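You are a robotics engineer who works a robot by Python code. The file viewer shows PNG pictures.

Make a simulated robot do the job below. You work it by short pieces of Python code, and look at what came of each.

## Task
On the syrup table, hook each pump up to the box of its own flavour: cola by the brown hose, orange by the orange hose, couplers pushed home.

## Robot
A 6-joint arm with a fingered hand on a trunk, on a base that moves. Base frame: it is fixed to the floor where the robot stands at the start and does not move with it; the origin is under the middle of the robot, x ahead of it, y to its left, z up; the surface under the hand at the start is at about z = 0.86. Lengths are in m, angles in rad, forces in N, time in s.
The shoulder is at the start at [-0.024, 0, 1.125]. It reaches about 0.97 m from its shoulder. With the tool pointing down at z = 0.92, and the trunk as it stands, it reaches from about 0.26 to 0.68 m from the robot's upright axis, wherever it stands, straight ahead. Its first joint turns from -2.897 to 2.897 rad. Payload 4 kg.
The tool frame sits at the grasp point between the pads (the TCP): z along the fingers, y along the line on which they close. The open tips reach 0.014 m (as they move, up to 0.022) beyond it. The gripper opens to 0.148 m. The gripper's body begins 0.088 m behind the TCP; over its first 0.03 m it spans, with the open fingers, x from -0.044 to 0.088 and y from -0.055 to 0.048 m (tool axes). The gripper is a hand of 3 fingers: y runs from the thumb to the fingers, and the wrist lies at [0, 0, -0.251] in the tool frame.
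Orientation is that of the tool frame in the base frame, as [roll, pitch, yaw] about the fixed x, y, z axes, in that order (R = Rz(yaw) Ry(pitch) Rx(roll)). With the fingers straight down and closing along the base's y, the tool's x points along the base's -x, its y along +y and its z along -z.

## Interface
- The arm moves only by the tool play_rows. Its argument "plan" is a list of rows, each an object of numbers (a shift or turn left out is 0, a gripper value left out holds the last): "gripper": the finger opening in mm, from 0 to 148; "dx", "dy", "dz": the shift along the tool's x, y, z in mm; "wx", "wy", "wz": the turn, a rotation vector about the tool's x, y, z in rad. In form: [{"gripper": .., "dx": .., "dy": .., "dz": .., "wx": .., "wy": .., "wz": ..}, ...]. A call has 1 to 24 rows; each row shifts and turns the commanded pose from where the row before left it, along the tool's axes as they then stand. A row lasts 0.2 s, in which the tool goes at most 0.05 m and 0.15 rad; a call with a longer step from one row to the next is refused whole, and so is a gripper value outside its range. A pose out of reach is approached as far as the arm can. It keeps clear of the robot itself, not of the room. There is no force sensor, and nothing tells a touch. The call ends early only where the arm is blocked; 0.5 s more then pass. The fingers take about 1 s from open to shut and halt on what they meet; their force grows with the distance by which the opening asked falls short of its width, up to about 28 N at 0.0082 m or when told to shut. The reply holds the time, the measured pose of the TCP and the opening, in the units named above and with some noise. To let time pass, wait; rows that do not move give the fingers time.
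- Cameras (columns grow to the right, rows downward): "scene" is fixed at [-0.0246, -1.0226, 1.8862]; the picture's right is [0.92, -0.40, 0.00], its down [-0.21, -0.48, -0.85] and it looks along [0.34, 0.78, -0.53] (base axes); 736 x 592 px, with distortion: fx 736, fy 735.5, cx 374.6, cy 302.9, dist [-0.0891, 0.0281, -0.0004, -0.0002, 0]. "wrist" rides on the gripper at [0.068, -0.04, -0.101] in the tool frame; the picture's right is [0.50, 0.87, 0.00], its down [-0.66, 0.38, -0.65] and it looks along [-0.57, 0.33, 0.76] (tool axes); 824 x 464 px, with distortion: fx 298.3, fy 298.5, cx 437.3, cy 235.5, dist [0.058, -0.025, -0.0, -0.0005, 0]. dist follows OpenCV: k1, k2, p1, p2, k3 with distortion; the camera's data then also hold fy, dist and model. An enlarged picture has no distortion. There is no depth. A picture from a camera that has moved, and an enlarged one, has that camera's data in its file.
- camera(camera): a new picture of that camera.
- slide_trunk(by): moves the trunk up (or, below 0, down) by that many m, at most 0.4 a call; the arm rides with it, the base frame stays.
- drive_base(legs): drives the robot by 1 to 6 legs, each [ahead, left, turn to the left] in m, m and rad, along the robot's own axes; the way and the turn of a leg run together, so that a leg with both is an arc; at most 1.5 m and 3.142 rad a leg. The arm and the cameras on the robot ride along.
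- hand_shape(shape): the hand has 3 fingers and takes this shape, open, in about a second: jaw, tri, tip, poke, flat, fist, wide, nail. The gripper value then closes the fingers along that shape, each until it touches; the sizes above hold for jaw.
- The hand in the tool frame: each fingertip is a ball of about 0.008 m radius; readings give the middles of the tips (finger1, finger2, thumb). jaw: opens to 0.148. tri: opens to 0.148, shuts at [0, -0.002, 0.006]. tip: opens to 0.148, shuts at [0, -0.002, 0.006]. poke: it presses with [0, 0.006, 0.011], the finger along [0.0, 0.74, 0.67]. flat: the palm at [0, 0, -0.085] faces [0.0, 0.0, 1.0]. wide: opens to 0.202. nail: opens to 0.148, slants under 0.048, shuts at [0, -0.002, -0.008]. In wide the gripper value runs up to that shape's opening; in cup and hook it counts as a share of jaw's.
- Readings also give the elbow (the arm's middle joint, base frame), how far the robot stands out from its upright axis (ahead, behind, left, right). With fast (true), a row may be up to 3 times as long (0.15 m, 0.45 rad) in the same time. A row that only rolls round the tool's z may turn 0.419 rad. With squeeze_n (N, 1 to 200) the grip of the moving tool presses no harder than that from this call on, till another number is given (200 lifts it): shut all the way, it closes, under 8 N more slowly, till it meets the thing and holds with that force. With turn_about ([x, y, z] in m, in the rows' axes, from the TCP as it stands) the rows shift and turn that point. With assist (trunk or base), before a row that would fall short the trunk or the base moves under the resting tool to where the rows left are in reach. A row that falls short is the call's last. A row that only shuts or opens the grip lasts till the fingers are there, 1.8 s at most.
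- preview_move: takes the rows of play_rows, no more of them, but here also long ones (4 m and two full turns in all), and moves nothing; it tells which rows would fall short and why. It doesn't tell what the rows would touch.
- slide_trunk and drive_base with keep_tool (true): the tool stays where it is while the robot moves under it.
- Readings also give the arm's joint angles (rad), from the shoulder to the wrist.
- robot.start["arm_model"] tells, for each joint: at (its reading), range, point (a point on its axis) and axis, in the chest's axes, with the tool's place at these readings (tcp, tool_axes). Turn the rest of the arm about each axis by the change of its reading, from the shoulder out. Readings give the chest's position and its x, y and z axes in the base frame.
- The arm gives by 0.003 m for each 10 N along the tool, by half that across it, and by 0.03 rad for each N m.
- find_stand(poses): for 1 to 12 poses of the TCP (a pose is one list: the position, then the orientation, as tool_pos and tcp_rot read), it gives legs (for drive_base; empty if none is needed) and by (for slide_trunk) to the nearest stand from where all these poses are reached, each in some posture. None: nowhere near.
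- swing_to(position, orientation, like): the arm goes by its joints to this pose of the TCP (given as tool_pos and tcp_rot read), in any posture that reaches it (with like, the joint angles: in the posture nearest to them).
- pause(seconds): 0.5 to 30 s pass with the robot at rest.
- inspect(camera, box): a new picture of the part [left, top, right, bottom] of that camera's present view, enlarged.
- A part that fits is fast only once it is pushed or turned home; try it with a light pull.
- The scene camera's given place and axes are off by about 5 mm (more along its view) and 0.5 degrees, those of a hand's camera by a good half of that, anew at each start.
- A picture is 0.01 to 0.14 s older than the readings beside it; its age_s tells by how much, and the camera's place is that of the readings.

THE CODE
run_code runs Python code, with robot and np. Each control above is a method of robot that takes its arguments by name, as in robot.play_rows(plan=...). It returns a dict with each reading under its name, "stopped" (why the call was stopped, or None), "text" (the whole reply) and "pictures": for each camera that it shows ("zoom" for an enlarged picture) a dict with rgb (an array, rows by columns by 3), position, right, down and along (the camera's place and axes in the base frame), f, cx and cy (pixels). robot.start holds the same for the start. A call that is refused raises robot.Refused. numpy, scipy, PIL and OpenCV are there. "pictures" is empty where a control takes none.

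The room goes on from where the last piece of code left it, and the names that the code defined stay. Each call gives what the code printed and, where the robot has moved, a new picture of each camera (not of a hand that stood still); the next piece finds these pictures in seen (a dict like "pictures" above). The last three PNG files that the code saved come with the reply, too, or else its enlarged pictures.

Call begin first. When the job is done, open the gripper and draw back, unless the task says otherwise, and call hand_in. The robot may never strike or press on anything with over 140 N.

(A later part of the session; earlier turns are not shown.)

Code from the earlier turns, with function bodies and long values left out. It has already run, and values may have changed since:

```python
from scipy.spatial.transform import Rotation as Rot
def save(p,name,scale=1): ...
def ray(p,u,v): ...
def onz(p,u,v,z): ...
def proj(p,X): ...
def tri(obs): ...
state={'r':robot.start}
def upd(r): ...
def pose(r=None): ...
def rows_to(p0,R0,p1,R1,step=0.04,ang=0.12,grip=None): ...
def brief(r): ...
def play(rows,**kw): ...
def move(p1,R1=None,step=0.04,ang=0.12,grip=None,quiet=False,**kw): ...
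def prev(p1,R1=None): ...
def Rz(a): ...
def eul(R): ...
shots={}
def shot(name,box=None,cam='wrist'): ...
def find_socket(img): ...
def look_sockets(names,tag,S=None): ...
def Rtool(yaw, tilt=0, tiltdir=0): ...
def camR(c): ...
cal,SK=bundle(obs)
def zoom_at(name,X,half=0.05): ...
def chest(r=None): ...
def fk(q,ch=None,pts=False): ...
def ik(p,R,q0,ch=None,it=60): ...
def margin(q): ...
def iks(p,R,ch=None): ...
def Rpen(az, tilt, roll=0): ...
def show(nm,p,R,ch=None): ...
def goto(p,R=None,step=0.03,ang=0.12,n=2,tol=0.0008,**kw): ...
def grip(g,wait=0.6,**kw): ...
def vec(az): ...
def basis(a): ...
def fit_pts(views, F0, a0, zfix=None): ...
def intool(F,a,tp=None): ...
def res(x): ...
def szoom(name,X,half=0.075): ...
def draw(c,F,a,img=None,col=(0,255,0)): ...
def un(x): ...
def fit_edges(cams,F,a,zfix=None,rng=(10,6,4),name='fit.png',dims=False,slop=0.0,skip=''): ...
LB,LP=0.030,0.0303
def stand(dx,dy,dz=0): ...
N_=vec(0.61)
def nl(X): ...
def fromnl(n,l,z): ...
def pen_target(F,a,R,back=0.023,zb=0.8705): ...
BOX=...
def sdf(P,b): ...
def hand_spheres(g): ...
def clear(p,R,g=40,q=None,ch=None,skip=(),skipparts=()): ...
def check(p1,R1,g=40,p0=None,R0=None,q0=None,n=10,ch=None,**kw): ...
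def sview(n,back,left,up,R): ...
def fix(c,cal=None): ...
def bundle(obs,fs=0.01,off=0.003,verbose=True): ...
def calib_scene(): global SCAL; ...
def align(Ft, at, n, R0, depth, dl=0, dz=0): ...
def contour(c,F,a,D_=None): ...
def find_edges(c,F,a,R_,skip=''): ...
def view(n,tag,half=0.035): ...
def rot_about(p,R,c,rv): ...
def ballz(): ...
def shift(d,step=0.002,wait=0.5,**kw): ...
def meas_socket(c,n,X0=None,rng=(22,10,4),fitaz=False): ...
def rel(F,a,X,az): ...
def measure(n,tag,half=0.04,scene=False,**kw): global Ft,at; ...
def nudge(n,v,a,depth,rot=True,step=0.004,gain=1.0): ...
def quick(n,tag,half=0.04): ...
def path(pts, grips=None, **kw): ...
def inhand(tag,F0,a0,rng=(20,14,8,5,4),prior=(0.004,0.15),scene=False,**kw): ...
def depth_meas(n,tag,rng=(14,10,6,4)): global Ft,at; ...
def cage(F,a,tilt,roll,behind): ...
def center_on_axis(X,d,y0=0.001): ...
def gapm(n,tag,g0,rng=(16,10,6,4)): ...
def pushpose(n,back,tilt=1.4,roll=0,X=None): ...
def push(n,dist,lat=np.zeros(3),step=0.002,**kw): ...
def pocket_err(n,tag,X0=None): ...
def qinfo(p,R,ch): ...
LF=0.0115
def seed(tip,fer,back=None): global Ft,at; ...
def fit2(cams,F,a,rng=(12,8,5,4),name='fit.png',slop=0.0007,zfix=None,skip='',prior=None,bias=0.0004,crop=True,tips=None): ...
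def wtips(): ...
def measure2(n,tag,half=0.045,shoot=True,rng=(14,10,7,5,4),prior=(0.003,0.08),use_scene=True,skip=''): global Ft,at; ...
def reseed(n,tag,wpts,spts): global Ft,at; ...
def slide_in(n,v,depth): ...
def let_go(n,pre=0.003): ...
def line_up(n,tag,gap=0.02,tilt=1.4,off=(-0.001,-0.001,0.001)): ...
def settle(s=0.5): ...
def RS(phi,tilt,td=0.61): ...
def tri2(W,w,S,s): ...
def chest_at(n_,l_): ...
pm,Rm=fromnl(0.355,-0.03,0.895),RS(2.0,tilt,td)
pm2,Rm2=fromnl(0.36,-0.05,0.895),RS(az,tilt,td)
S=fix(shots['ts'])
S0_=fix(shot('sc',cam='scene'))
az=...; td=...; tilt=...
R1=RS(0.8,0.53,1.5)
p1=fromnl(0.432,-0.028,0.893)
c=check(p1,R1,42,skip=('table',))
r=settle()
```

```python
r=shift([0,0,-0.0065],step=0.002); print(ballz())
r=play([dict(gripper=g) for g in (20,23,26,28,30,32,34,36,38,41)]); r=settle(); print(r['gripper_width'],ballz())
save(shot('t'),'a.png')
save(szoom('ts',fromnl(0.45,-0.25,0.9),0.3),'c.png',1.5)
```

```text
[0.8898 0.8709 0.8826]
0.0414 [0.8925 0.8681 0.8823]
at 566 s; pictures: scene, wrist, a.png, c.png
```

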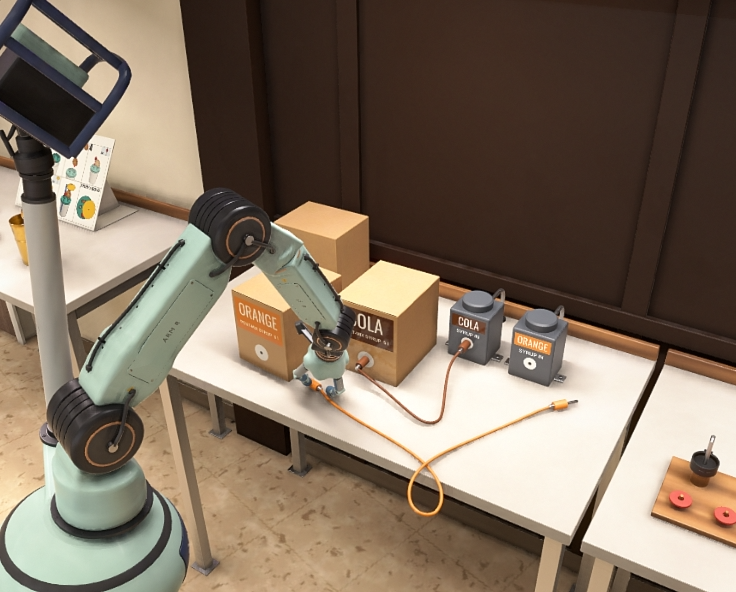

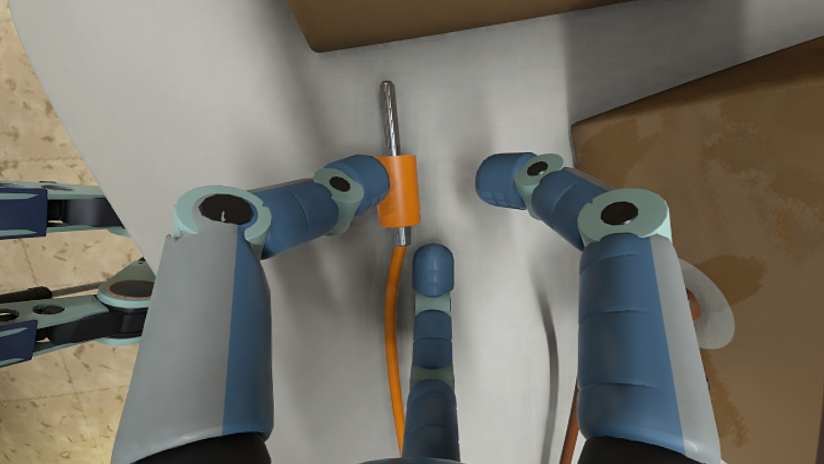

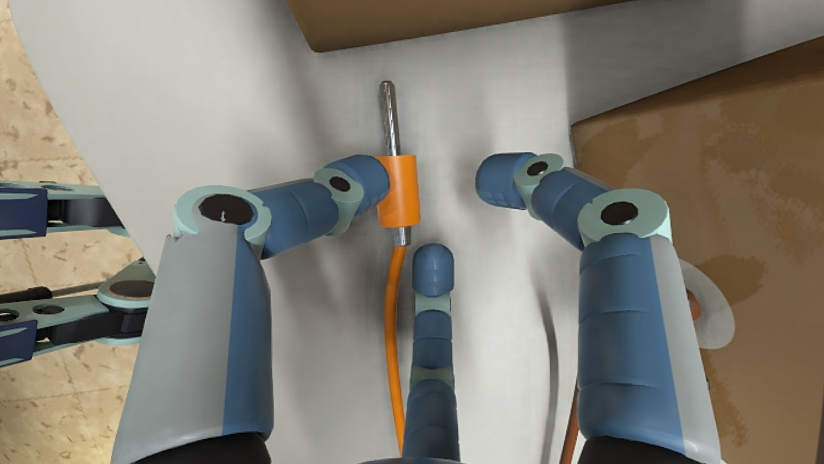

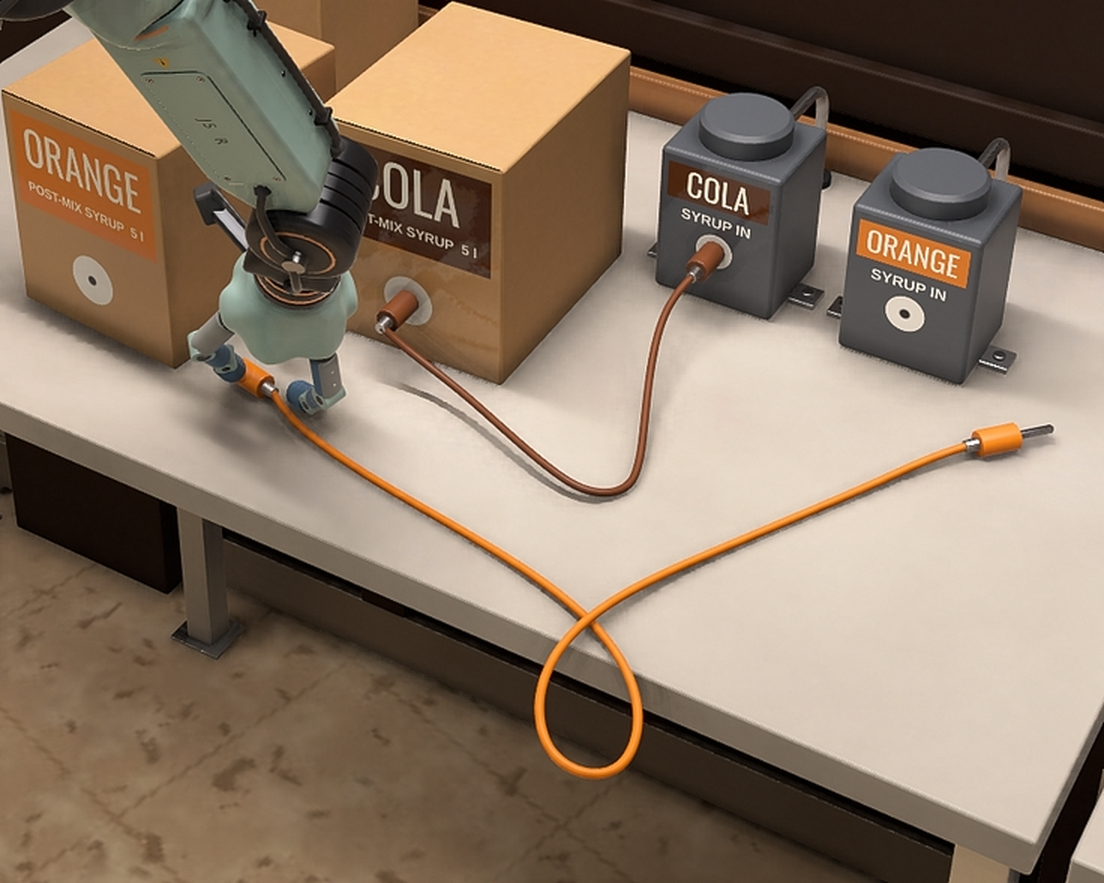

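```python
p,R=pose()
r=move(p+[0,0,0.02],R,step=0.006)
p1=p+[0,0,0.07]-N_*0.04; print(check(p1,R,42)); r=move(p1,R,step=0.015)
Sz=szoom('As',fromnl(0.655,-0.505,0.87),0.06); save(Sz,'a.png')
S=fix(shots['ts']); tip=onz(S,1051/1.5,429/1.5,0.8703); fer=onz(S,968/1.5,447/1.5,0.8703); a=(tip-fer)/np.linalg.norm(tip-fer); F=fer+a*(LB+LF)
FA,aA=fit2([Sz],F,a,zfix=0.8703,prior=(0.004,0.1)); azA=np.arctan2(aA[1],aA[0]); print(nl(FA),azA)
Rg=Rpen(azA,0.75); tg=pen_target(FA,vec(azA),Rg,0.02,0.871)
for st in [(0,0),(0,-0.08),(0,-0.15),(-0.03,-0.05)]:
    ch=chest_at(*st); qs=[q for q in iks(tg,Rg,ch) if q[5]>0]
    print(st,[(np.round(q,2).tolist(),round(margin(q),2),clear(tg,Rg,34,q,ch,skip=('table',))) for q in qs])
    Ri=Rpen(0.62,0.88,-0.1); print('   ins',qinfo(SK['op'][:3]-vec(0.62)*0.06+[0,0,0.01],Ri,ch),'push',qinfo(*pushpose('op',0.07),ch),qinfo(*pushpose('op',0.04),ch))
```

```text
t 567.7 pos [0.3706, 0.2251, 0.907] rot [-3.088, -0.526, 1.393] w 0.0423 q [-0.311, 0.541, 0.0, 1.918, 0.951, 0.56, -0.36] stopped None
{'clear': (0.026, 'ob', 'cam'), 'margin': 0.52, 'jump': 0.02, 'err': 0.0, 'q': array([-0.28,  0.37,  0.  ,  2.05,  0.89,  0.6 , -0.31])}
t 569.3 pos [0.3352, 0.2009, 0.9543] rot [-3.088, -0.526, 1.391] w 0.0423 q [-0.283, 0.368, 0.0, 2.053, 0.904, 0.597, -0.326] stopped None
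fit F [ 0.8362 -0.0478  0.8703] az -0.073 el -0.038 sd [1.7 1.1 0.5] [0.053 0.05 ] cost 4.6 n [51] nuis [[0.0, 0.0, 0.0, -0.2, 0.3, 0.1, -0.0, 0.0, -0.0]]
[ 0.658 -0.518  0.87 ] -0.07299404664264726
(0, 0) [([0.05, 1.08, 0.0, 0.92, -0.04, 0.26, -3.08], np.float64(-0.08), (0.039, 'op', 'dist'))]
   ins [([0.12, 0.89, 0.0, 1.29, 1.47, 0.51, 1.12], 1.17)] push [([0.22, 1.06, 0.0, 1.38, 2.14, 1.07, 0.49], 0.72)] [([0.18, 1.1, 0.0, 1.28, 2.15, 1.02, 0.54], 0.72)]
(0, -0.08) [([-0.05, 0.95, 0.0, 1.22, -0.76, 0.13, -2.3], np.float64(0.7), (0.039, 'op', 'dist'))]
   ins [([0.01, 0.78, 0.0, 1.53, 1.81, 0.43, 0.81], 1.03)] push [([0.12, 0.97, 0.0, 1.63, 2.31, 1.12, 0.31], 0.55)] [([0.08, 1.0, 0.0, 1.54, 2.32, 1.06, 0.35], 0.54)]
(0, -0.15) [([-0.15, 0.87, 0.0, 1.4, -1.58, 0.16, -1.42], np.float64(1.16), (0.039, 'op', 'dist'))]
   ins [([-0.1, 0.71, 0.0, 1.69, 2.15, 0.4, 0.52], 0.72)] push [([0.01, 0.92, 0.0, 1.8, 2.45, 1.17, 0.19], 0.41)] [([-0.02, 0.94, 0.0, 1.71, 2.47, 1.11, 0.22], 0.39)]
(-0.03, -0.05) [([-0.04, 1.07, 0.0, 0.96, -0.31, 0.25, -2.76], np.float64(0.24), (0.039, 'op', 'dist'))]
   ins [([0.02, 0.87, 0.0, 1.33, 1.56, 0.43, 1.08], 1.19)] push [([0.12, 1.03, 0.0, 1.45, 2.26, 1.04, 0.42], 0.61)] [([0.09, 1.07, 0.0, 1.34, 2.26, 0.99, 0.46], 0.6)]
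at 569 s; pictures: scene, wrist, a.png, fit.png
```

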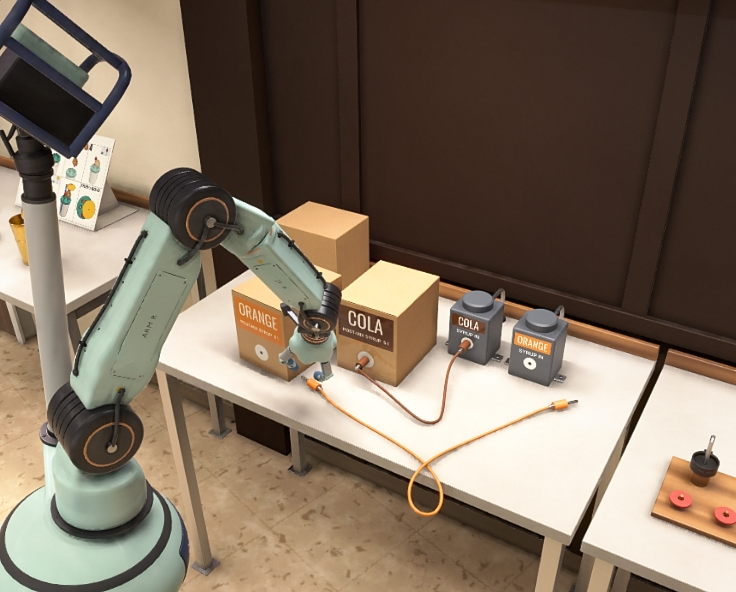

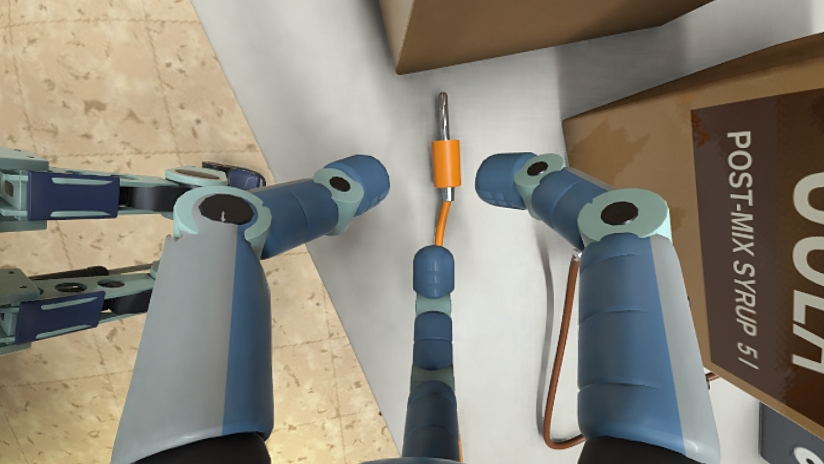

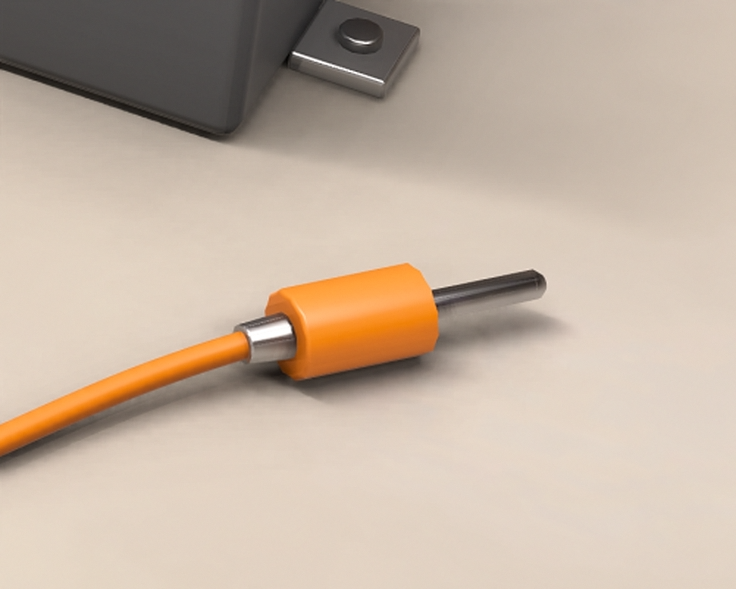

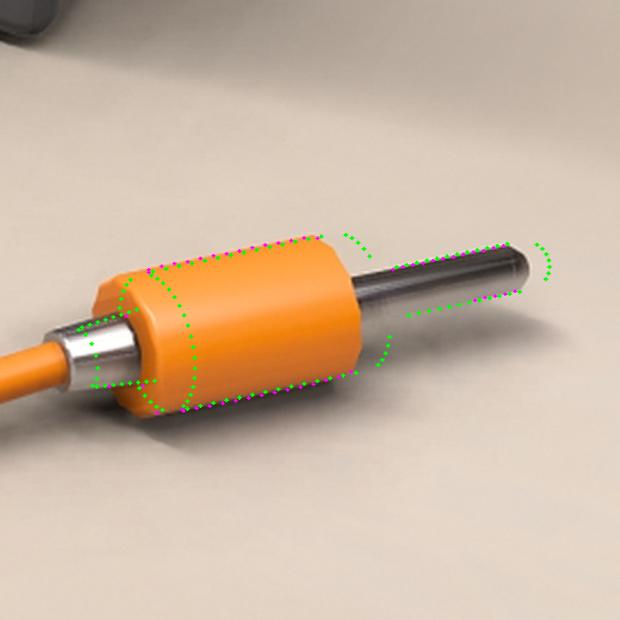

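```python
FA=FA-aA*0.005
for st in [(0.02,0.0),(0.02,0.05),(0.02,0.1),(0.02,0.15),(0.04,0.1)]:
    ch=chest_at(*st)
    for tilt,dy in [(0.7,0.0),(0.7,0.12),(0.8,0.0),(0.8,0.12),(0.85,0.12)]:
        Rg=Rpen(azA+dy,tilt); tg=pen_target(FA,vec(azA+dy),Rg,0.02,0.871)
        print(st,tilt,dy,qinfo(tg,Rg,ch))
print(state['r']['text'])
```

```text
(0.02, 0.0) 0.7 0.0 [([0.07, 1.03, 0.0, 1.01, 0.02, 0.27, 3.13], -0.13)]
(0.02, 0.0) 0.7 0.12 [([0.1, 1.04, 0.0, 0.99, 0.36, 0.3, 2.69], 0.32)]
(0.02, 0.0) 0.8 0.0 [([0.07, 1.0, 0.0, 1.12, 0.05, 0.08, 3.1], -0.1)]
(0.02, 0.0) 0.8 0.12 [([0.1, 1.01, 0.0, 1.11, 0.92, 0.15, 2.13], 0.87)]
(0.02, 0.0) 0.85 0.12 [([0.1, 1.0, 0.0, 1.16, 1.57, 0.12, 1.48], 1.06)]
(0.02, 0.05) 0.7 0.0 [([0.12, 1.16, 0.0, 0.73, 0.11, 0.42, 3.01], -0.01)]
(0.02, 0.05) 0.7 0.12 [([0.15, 1.18, 0.0, 0.7, 0.33, 0.47, 2.7], 0.3)]
(0.02, 0.05) 0.8 0.0 [([0.12, 1.11, 0.0, 0.89, 0.24, 0.21, 2.88], 0.12)]
(0.02, 0.05) 0.8 0.12 [([0.16, 1.12, 0.0, 0.87, 0.63, 0.28, 2.4], 0.6)]
(0.02, 0.05) 0.85 0.12 [([0.16, 1.11, 0.0, 0.93, 0.93, 0.21, 2.1], 0.9)]
(0.02, 0.1) 0.7 0.0 []
(0.02, 0.1) 0.7 0.12 []
(0.02, 0.1) 0.8 0.0 [([0.18, 1.3, 0.0, 0.5, 0.22, 0.43, 2.88], 0.12)]
(0.02, 0.1) 0.8 0.12 [([0.21, 1.35, 0.0, 0.4, 0.42, 0.52, 2.62], 0.36)]
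(0.02, 0.1) 0.85 0.12 [([0.21, 1.28, 0.0, 0.56, 0.58, 0.39, 2.45], 0.52)]
(0.02, 0.15) 0.7 0.0 []
(0.02, 0.15) 0.7 0.12 []
(0.02, 0.15) 0.8 0.0 []
(0.02, 0.15) 0.8 0.12 []
(0.02, 0.15) 0.85 0.12 []
(0.04, 0.1) 0.7 0.0 [([0.19, 1.32, 0.0, 0.41, 0.17, 0.6, 2.92], 0.08)]
(0.04, 0.1) 0.7 0.12 []
(0.04, 0.1) 0.8 0.0 [([0.2, 1.2, 0.0, 0.7, 0.34, 0.33, 2.75], 0.25)]
(0.04, 0.1) 0.8 0.12 [([0.23, 1.23, 0.0, 0.64, 0.57, 0.42, 2.44], 0.56)]
(0.04, 0.1) 0.85 0.12 [([0.23, 1.2, 0.0, 0.73, 0.77, 0.33, 2.24], 0.7)]
time: 569.3
tool_pos: [0.3352, 0.2009, 0.9543]
tcp_rot: [-3.088, -0.526, 1.391]
gripper_width: 0.0423
shape: jaw
fingertips: [[0.025, 0.0138, 0.0063], [-0.0245, 0.0159, 0.006], [0.0, -0.0291, 0.0059]]
joint angles: [-0.283, 0.368, 0.0, 2.053, 0.904, 0.597, -0.326]
elbow: [0.1138, 0.0058, 1.435]
joints allow a turn about the tool's z of: [3.316, -2.618]
trunk travel left (down, up): [-0.275, 0.042]
robot x, y, heading: [-0.0667, -0.0447, 0.001]
stands out: [0.455, 0.278, 0.339, 0.26]
chest position: [-0.1226, -0.0436, 1.1284]
chest axes: [[0.9912, -0.003, -0.1324], [0.003, 1.0, -0.0001], [0.1324, -0.0003, 0.9912]]
at 569 s; pictures: none, as the robot has not moved
```

```python
w1=(fromnl(0.33,-0.2,1.05),RS(-0.6,0.3,0.5)); w2=(fromnl(0.42,-0.42,1.03),Rpen(0.2,0.5))
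c1=check(*w1,34); c2=check(*w2,34,*w1,c1['q']); print(c1,c2)
assert min(c1['clear'][0],c2['clear'][0])>0.02 and min(c1['margin'],c2['margin'])>0.1
r=move(*w1,step=0.03,ang=0.14,grip=34); r=move(*w2,step=0.03,ang=0.14)
r=upd(robot.drive_base(legs=[[0.066,0.081,0]])); brief(r); print(r['robot x, y, heading'],nl(pose()[0]))
Rg=Rpen(azA+0.12,0.78); tg=pen_target(FA,vec(azA+0.12),Rg,0.02,0.871)
h=tg+[0,0,0.035]; c=check(h,Rg,34); print(c); print(check(tg,Rg,34,h,Rg,c['q'],skip=('table',)))
```

```text
{'clear': (0.061, 'ob', 'cam'), 'margin': 0.44, 'jump': 0.21, 'err': 0.0, 'q': array([-0.09,  0.1 ,  0.  ,  2.03,  0.19,  0.61,  1.5 ])} {'clear': (0.148, 'cb', 'dist'), 'margin': 0.47, 'jump': 0.15, 'err': 0.0, 'q': array([0.15, 0.51, 0.  , 1.5 , 0.35, 0.56, 2.54])}
t 571.7 pos [0.3875, 0.0248, 1.051] rot [-3.001, -0.262, -0.003] w 0.0317 q [-0.089, 0.105, 0.0, 2.019, 0.18, 0.618, 1.508] stopped None
t 574.2 pos [0.5844, -0.1033, 1.0312] rot [-2.639, 0.007, -1.369] w 0.0317 q [0.155, 0.506, 0.0, 1.503, 0.372, 0.557, 2.52] stopped None
t 576.1 pos [0.6513, -0.0232, 1.0302] rot [-2.637, 0.006, -1.369] w 0.0317 q [0.154, 0.506, 0.0, 1.503, 0.37, 0.555, 2.519] stopped None
[-0.0044, 0.0366, -0.004] [ 0.521 -0.392  1.03 ]
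{'clear': (0.037, 'table', 'tip'), 'margin': 0.49, 'jump': 0.08, 'err': 0.0, 'q': array([0.14, 1.02, 0.  , 0.98, 0.54, 0.28, 2.5 ])}
{'clear': (0.048, 'op', 'dist'), 'margin': 0.51, 'jump': 0.01, 'err': 0.0, 'q': array([0.14, 1.08, 0.  , 0.96, 0.62, 0.25, 2.42])}
at 576 s; pictures: scene, wrist
```

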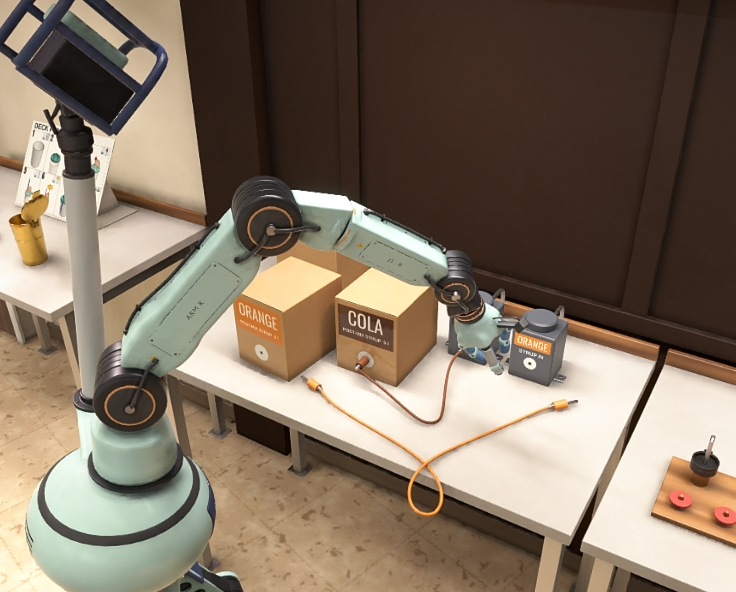

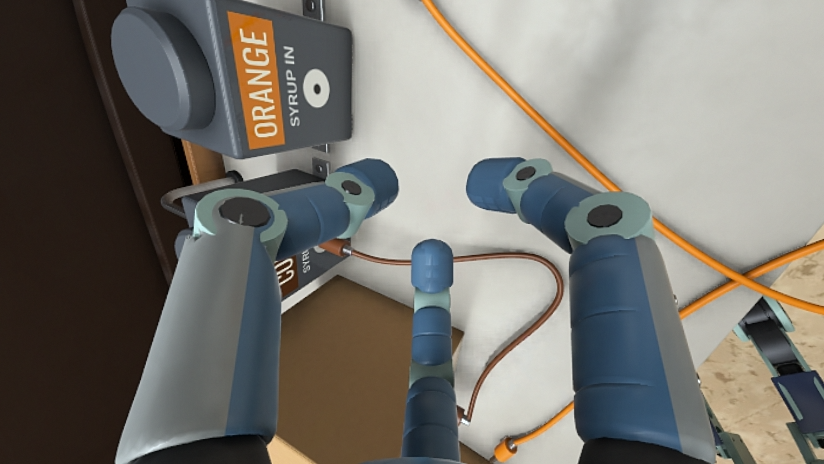

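```python
grip(34,0.3,squeeze_n=8)
goto(h,Rg,step=0.02,ang=0.06,n=1)
A=zoom_at('a2',FA,0.05); Bz=szoom('a2s',FA,0.06)
FA,aA=fit2([A,Bz],FA,vec(azA),zfix=0.8703,prior=(0.005,0.1),rng=(30,18,10,6,4))
azA=np.arctan2(aA[1],aA[0]); print(FA,azA); intool(FA,aA)
```

```text
grip 34 w 0.0317 [[22.3, 12.5, 6.2], [-21.3, 12.3, 6.8], [0.5, -25.0, 6.0]]
t 580.9 pos [0.8143, -0.0471, 0.9165] rot [-2.361, 0.001, -1.522] w 0.0317 q [0.136, 1.018, 0.0, 0.977, 0.552, 0.279, 2.489] stopped None
fit F [ 0.8318 -0.0478  0.8706] az -0.118 el 0.001 sd [0.6 0.6 0.4] [0.006 0.008] cost 9.4 n [74, 49] nuis [[-0.2, -0.1, 0.4, -0.1, -0.0, 0.2, 0.1, 0.0, 0.3], [0.2, 0.1, 0.2, -0.2, 0.1, -0.1, -0.1, 0.0, -0.2]]
[ 0.83177084 -0.04777353  0.87061661] -0.11847494133906857
in tool: face [ 1.6 19.9 44.9] axis [ 0.166 -0.702  0.693] tip [ 6.6 -1.3 65.8]
at 581 s; pictures: scene, wrist, fit.png
```

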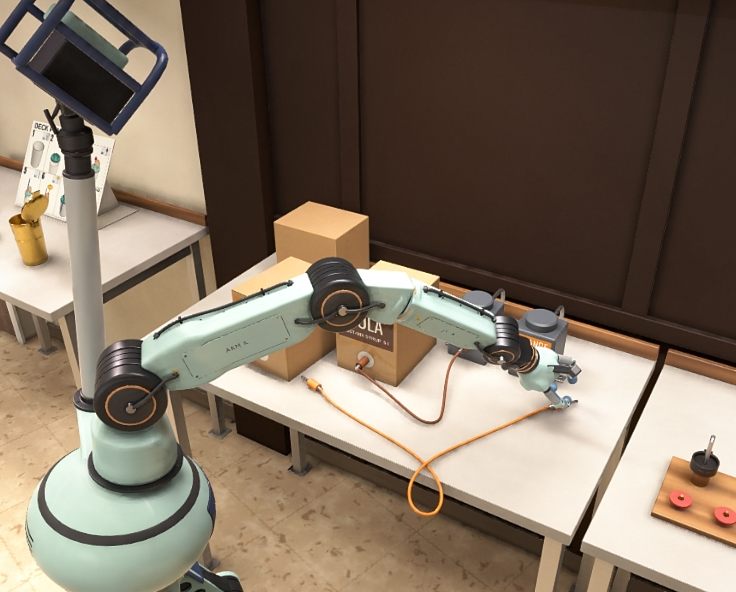

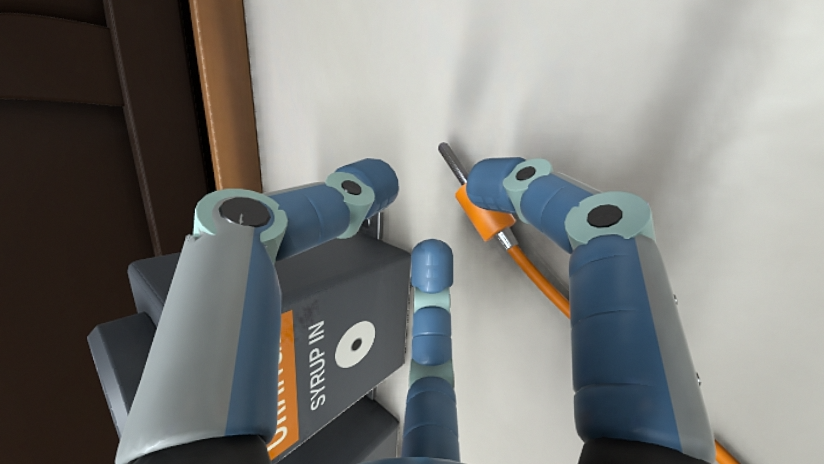

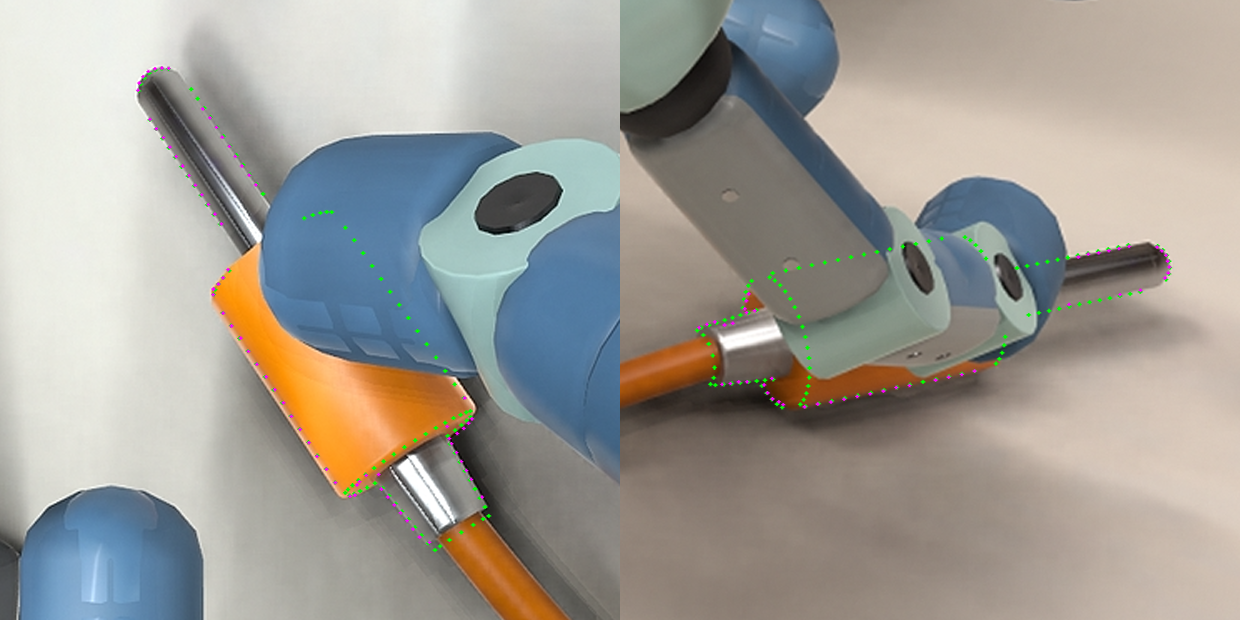

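```python
Rg=Rpen(-0.025,0.77); tg=pen_target(FA,vec(azA),Rg,0.020,0.871)
c=check(tg+[0,0,0.02],Rg,34); c2=check(tg,Rg,34,tg+[0,0,0.02],Rg,c['q'],skip=('table',)); print(c,c2)
assert min(c['margin'],c2['margin'])>0.1
r=move(tg+[0,0,0.02],Rg,step=0.006,ang=0.03)
goto(tg+[0,0,0.001],Rg,step=0.004,n=1); print(ballz())
F,a,Ft,at=inhand('a3',FA,aA,tips=wtips(),zfix=0.8703)
```

```text
{'clear': (0.022, 'table', 'tip'), 'margin': 0.22, 'jump': 0.03, 'err': 0.0, 'q': array([0.11, 1.04, 0.  , 0.97, 0.31, 0.24, 2.78])} {'clear': (0.043, 'op', 'dist'), 'margin': 0.22, 'jump': 0.0, 'err': 0.0, 'q': array([0.11, 1.07, 0.  , 0.96, 0.34, 0.22, 2.75])}
t 581.9 pos [0.8162, -0.0451, 0.9022] rot [-2.371, -0.001, -1.603] w 0.0317 q [0.112, 1.04, 0.0, 0.965, 0.286, 0.246, 2.813] stopped None
t 584.6 pos [0.8136, -0.0453, 0.8841] rot [-2.374, 0.001, -1.595] w 0.0317 q [0.115, 1.072, 0.0, 0.962, 0.354, 0.222, 2.738] stopped None
[0.8709 0.8707 0.8971]
Traceback (most recent call last):
  File "code147", line 6, in <module>
    F,a,Ft,at=inhand('a3',FA,aA,tips=wtips(),zfix=0.8703)
              ~~~~~~^^^^^^^^^^^^^^^^^^^^^^^^^^^^^^^^^^^^^
  File "code65", line 8, in inhand
    F,a=fit2(cams,F0,a0,rng=rng,prior=prior,**kw); Ft,at=intool(F,a)
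        ~~~~^^^^^^^^^^^^^^^^^^^^^^^^^^^^^^^^^^^^^
  File "code88", line 23, in fit2
    s=least_squares(res,x,x_scale=[.001]*3+[.02]*2+[.001]*(9*n),max_nfev=10); x=s.x
  File "code88", line 13, in res
    b=x[8+9*i:14+9*i][[KI[ct[j][2]] for j in keep]]*ppm
                       ~~^^^^^^^^^^
KeyError: 'x'
at 585 s; pictures: scene, wrist, 969_zoom.png
```

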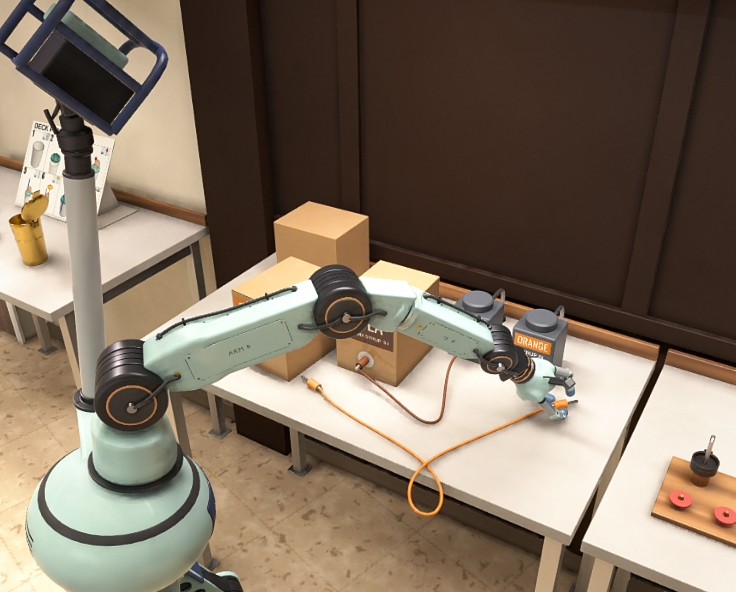

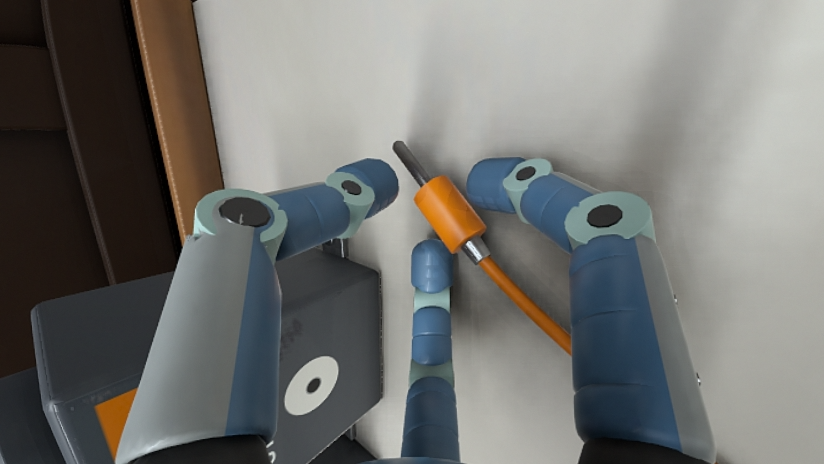

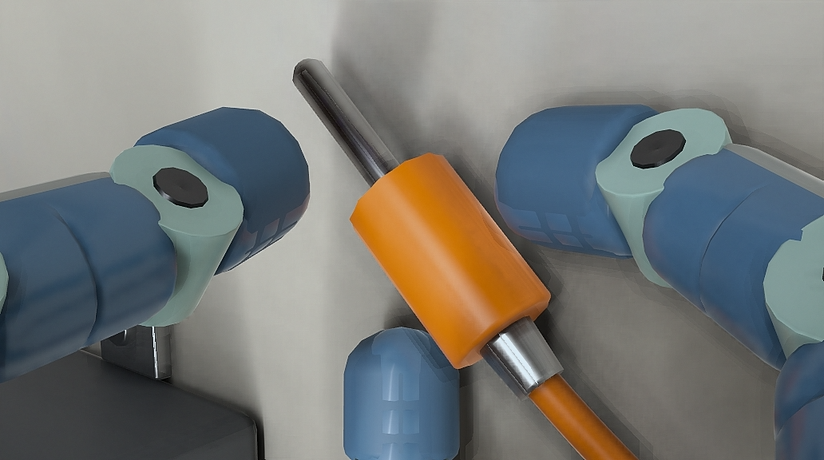

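```python
F,a,Ft,at=inhand('a3',FA,aA,zfix=0.8703)
```

```text
fit F [ 0.8322 -0.0508  0.8707] az -0.118 el -0.001 sd [0.8 0.8 0.4] [0.005 0.007] cost 12.4 n [105] nuis [[0.0, -0.1, 0.8, -0.1, 0.5, 0.1, 0.0, 0.1, 0.2]]
in tool: face [ 5.1 -4.2 22.7] axis [ 0.093 -0.716  0.692] tip [  7.9 -25.9  43.6]
  f1 along -21.8 up 0.2 right 19.3
  f2 along -25.3 up -0.1 right -24.1
  th along 2.9 up 26.4 right -4.9
  tilt 0.764
at 585 s; pictures: fit.png
```

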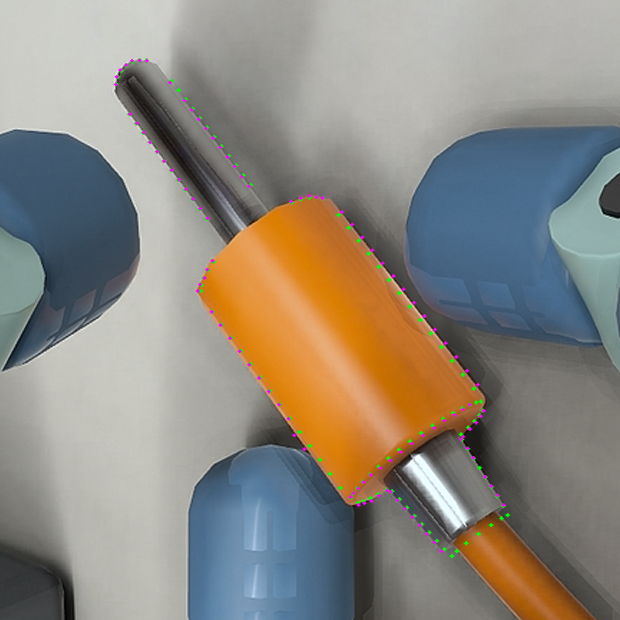

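```python
p,R=pose(); goto(p+vec(azA-np.pi/2)*0.0028+[0,0,-0.0014]-vec(azA)*0.0005,R,step=0.002,n=1,tol=0.0006); print(ballz())
grip(10,0.5,squeeze_n=8)
F,a,Ft,at=inhand('a4',F,a,tips=wtips())
```

```text
t 587.2 pos [0.8125, -0.0487, 0.8829] rot [-2.374, 0.001, -1.595] w 0.0328 q [0.117, 1.065, 0.0, 0.977, 0.377, 0.215, 2.714] stopped None
[0.8691 0.8689 0.8959]
grip 10 w 0.014 [[15.8, 6.5, 6.6], [-15.6, 6.9, 6.1], [0.1, -10.0, 3.7]]
fit F [ 0.834  -0.0505  0.8718] az -0.086 el -0.086 sd [0.7 0.7 0.8] [0.005 0.006] cost 11.3 n [78] nuis [[0.1, 0.0, 0.0, -0.1, 0.4, 0.2, -0.0, 0.2, 0.2]]
in tool: face [ 1.3 -7.9 22.7] axis [ 0.062 -0.656  0.752] tip [  3.2 -27.8  45.4]
  f1 along -20.6 up -0.3 right 15.8
  f2 along -23.2 up -0.3 right -15.5
  th along -12.9 up 14.0 right -0.4
  tilt 0.851
at 589 s; pictures: scene, wrist, fit.png
```

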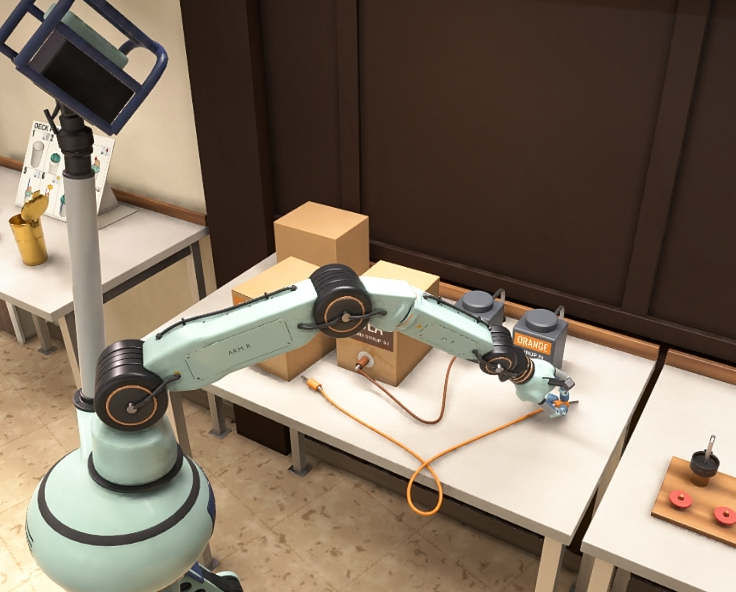

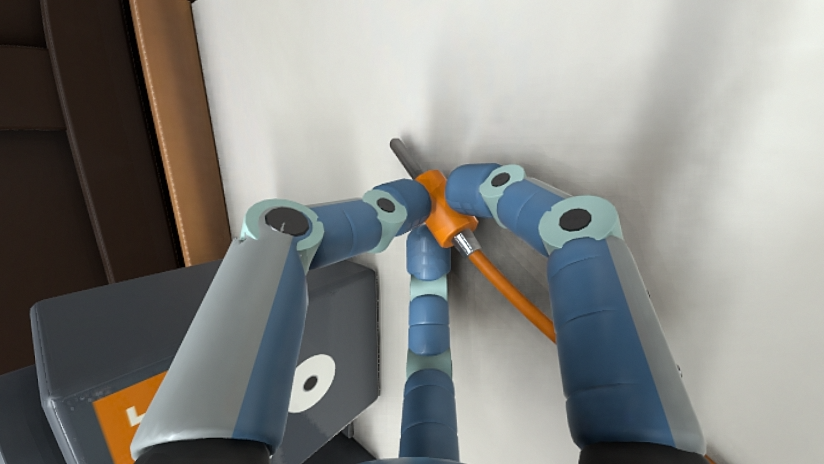

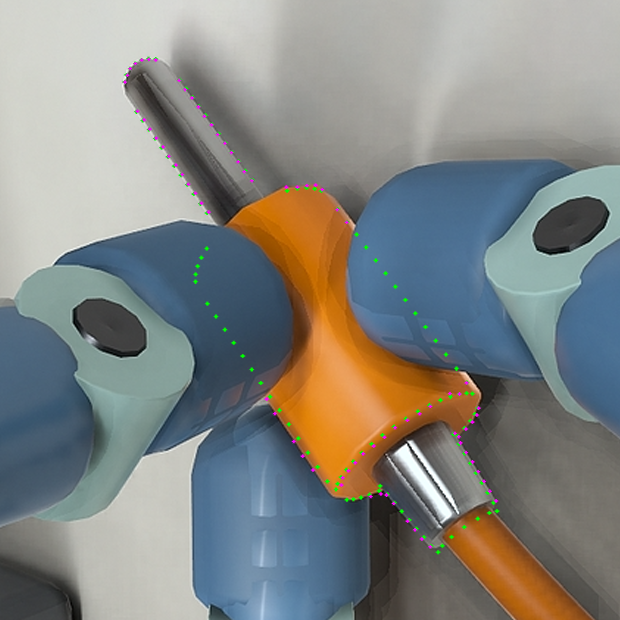

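```python
r=shift([0,0,0.03],step=0.005); brief(r); print(r['fingertips'])
p,R=pose(); F,a,Ft,at=inhand('a5',p+R@Ft,R@at,tips=wtips())
p1,R1=align(Ft,at,'op',Rpen(0.62,0.88,-0.1),-0.02); print(p1,nl(p1)); print(check(p1,R1,14))
print(Rot.from_matrix(R1).as_euler('xyz'))
```

```text
t 591.2 pos [0.8119, -0.0474, 0.914] rot [-2.374, 0.001, -1.595] w 0.0132 q [0.119, 1.011, 0.0, 0.995, 0.326, 0.25, 2.766] stopped None
[[0.0148, 0.0076, 0.0062], [-0.0134, 0.0059, 0.0057], [0.0005, -0.0091, 0.0035]]
fit F [ 0.8326 -0.0503  0.9017] az -0.096 el -0.093 sd [0.7 0.7 0.8] [0.005 0.007] cost 9.6 n [78] nuis [[-0.0, -0.0, -0.0, -0.1, 0.2, 0.2, -0.1, 0.1, 0.0]]
in tool: face [ 2.4 -6.4 23.3] axis [ 0.072 -0.65   0.756] tip [  4.6 -26.1  46.2]
  f1 along -21.1 up 0.5 right 13.9
  f2 along -22.4 up 2.1 right -14.2
  th along -13.4 up 15.0 right -1.0
  tilt 0.858
[0.74568572 0.02060276 0.92311317] [ 0.623 -0.41   0.923]
{'clear': (0.038, 'table', 'tip'), 'margin': 0.55, 'jump': 0.31, 'err': 0.0, 'q': array([0.2 , 0.9 , 0.  , 1.25, 1.32, 0.62, 1.16])}
[-2.28796748 -0.09905284 -0.87819635]
at 591 s; pictures: scene, wrist, fit.png
```

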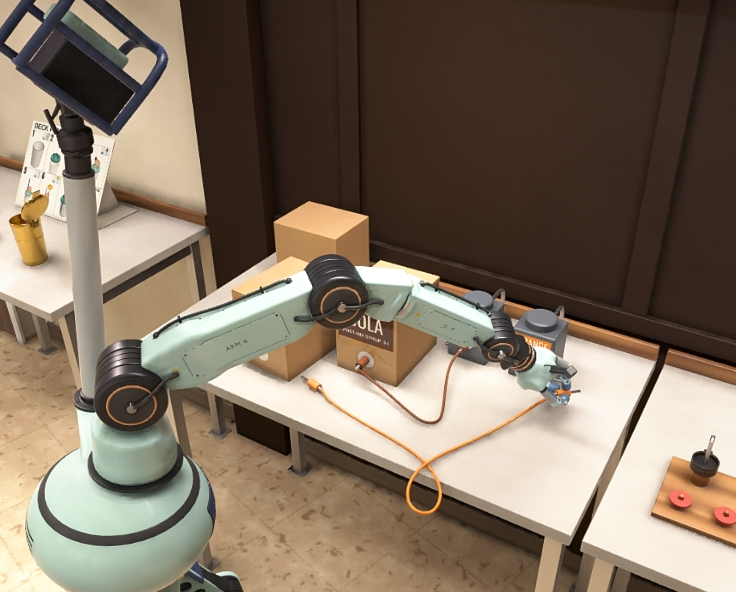

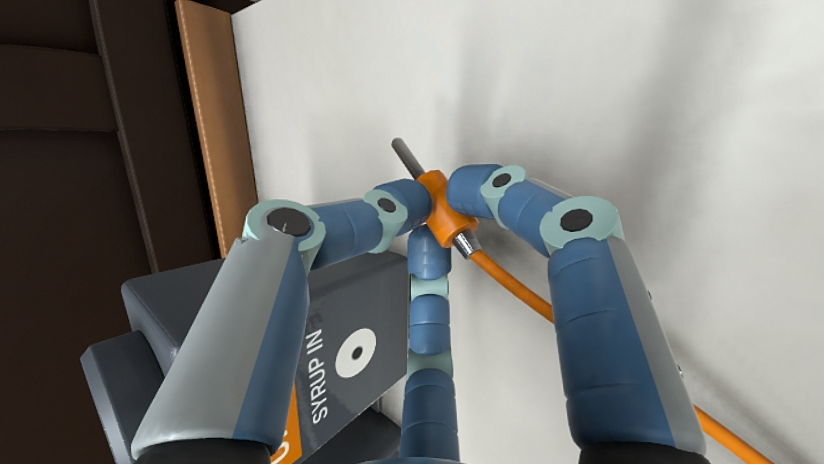

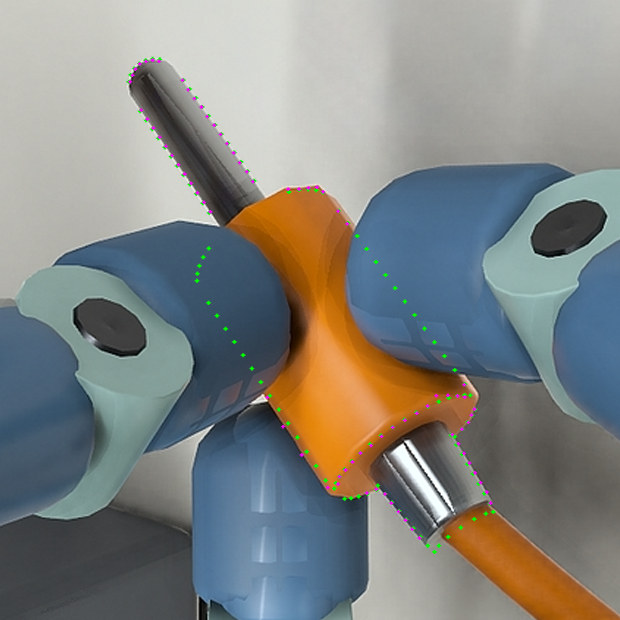

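```python
p,R=pose(); Rm=R@Rot.from_rotvec(Rot.from_matrix(R.T@R1).as_rotvec()*0.5).as_matrix(); pm=(p+p1)/2-N_*0.006
print(nl(pm+Rm@(Ft+at*LP)))
r=path([(p+(pm-p)*s,R@Rot.from_rotvec(Rot.from_matrix(R.T@Rm).as_rotvec()*s).as_matrix()) for s in np.linspace(0,1,8)[1:]])
goto(p1,R1,step=0.012,ang=0.07,n=1)
F,a,v=measure2('op','m1')
```

```text
[ 0.673 -0.476  0.906]
t 596.4 pos [0.7464, 0.0214, 0.9221] rot [-2.294, -0.1, -0.875] w 0.0124 q [0.195, 0.908, 0.0, 1.243, 1.311, 0.618, 1.171] stopped None
socket [0.8055 0.0619 0.9119] az 0.622 d [-0.1  0.8 -1.1] n 72 med 0.18
fit F [0.7635 0.0309 0.912 ] az 0.62 el -0.043 sd [0.4 0.5 0.6] [0.005 0.007] cost 10.7 n [68, 2] nuis [[-0.2, 0.2, 0.1, -0.2, -0.1, 0.0, -0.2, 0.1, -0.1], [0.1, -0.2, -0.1, 0.2, 0.0, 0.0, 0.0, 0.0, 0.0]]
in tool: face [ 1.8 -4.5 22.3] axis [ 0.071 -0.622  0.78 ] tip [  4.  -23.3  45.9]
tip rel hole mm (depth,left,up) [-21.5  -0.1  -2.2] yaw err -0.001 el -0.043
at 596 s; pictures: scene, wrist, fit.png, view.png
```

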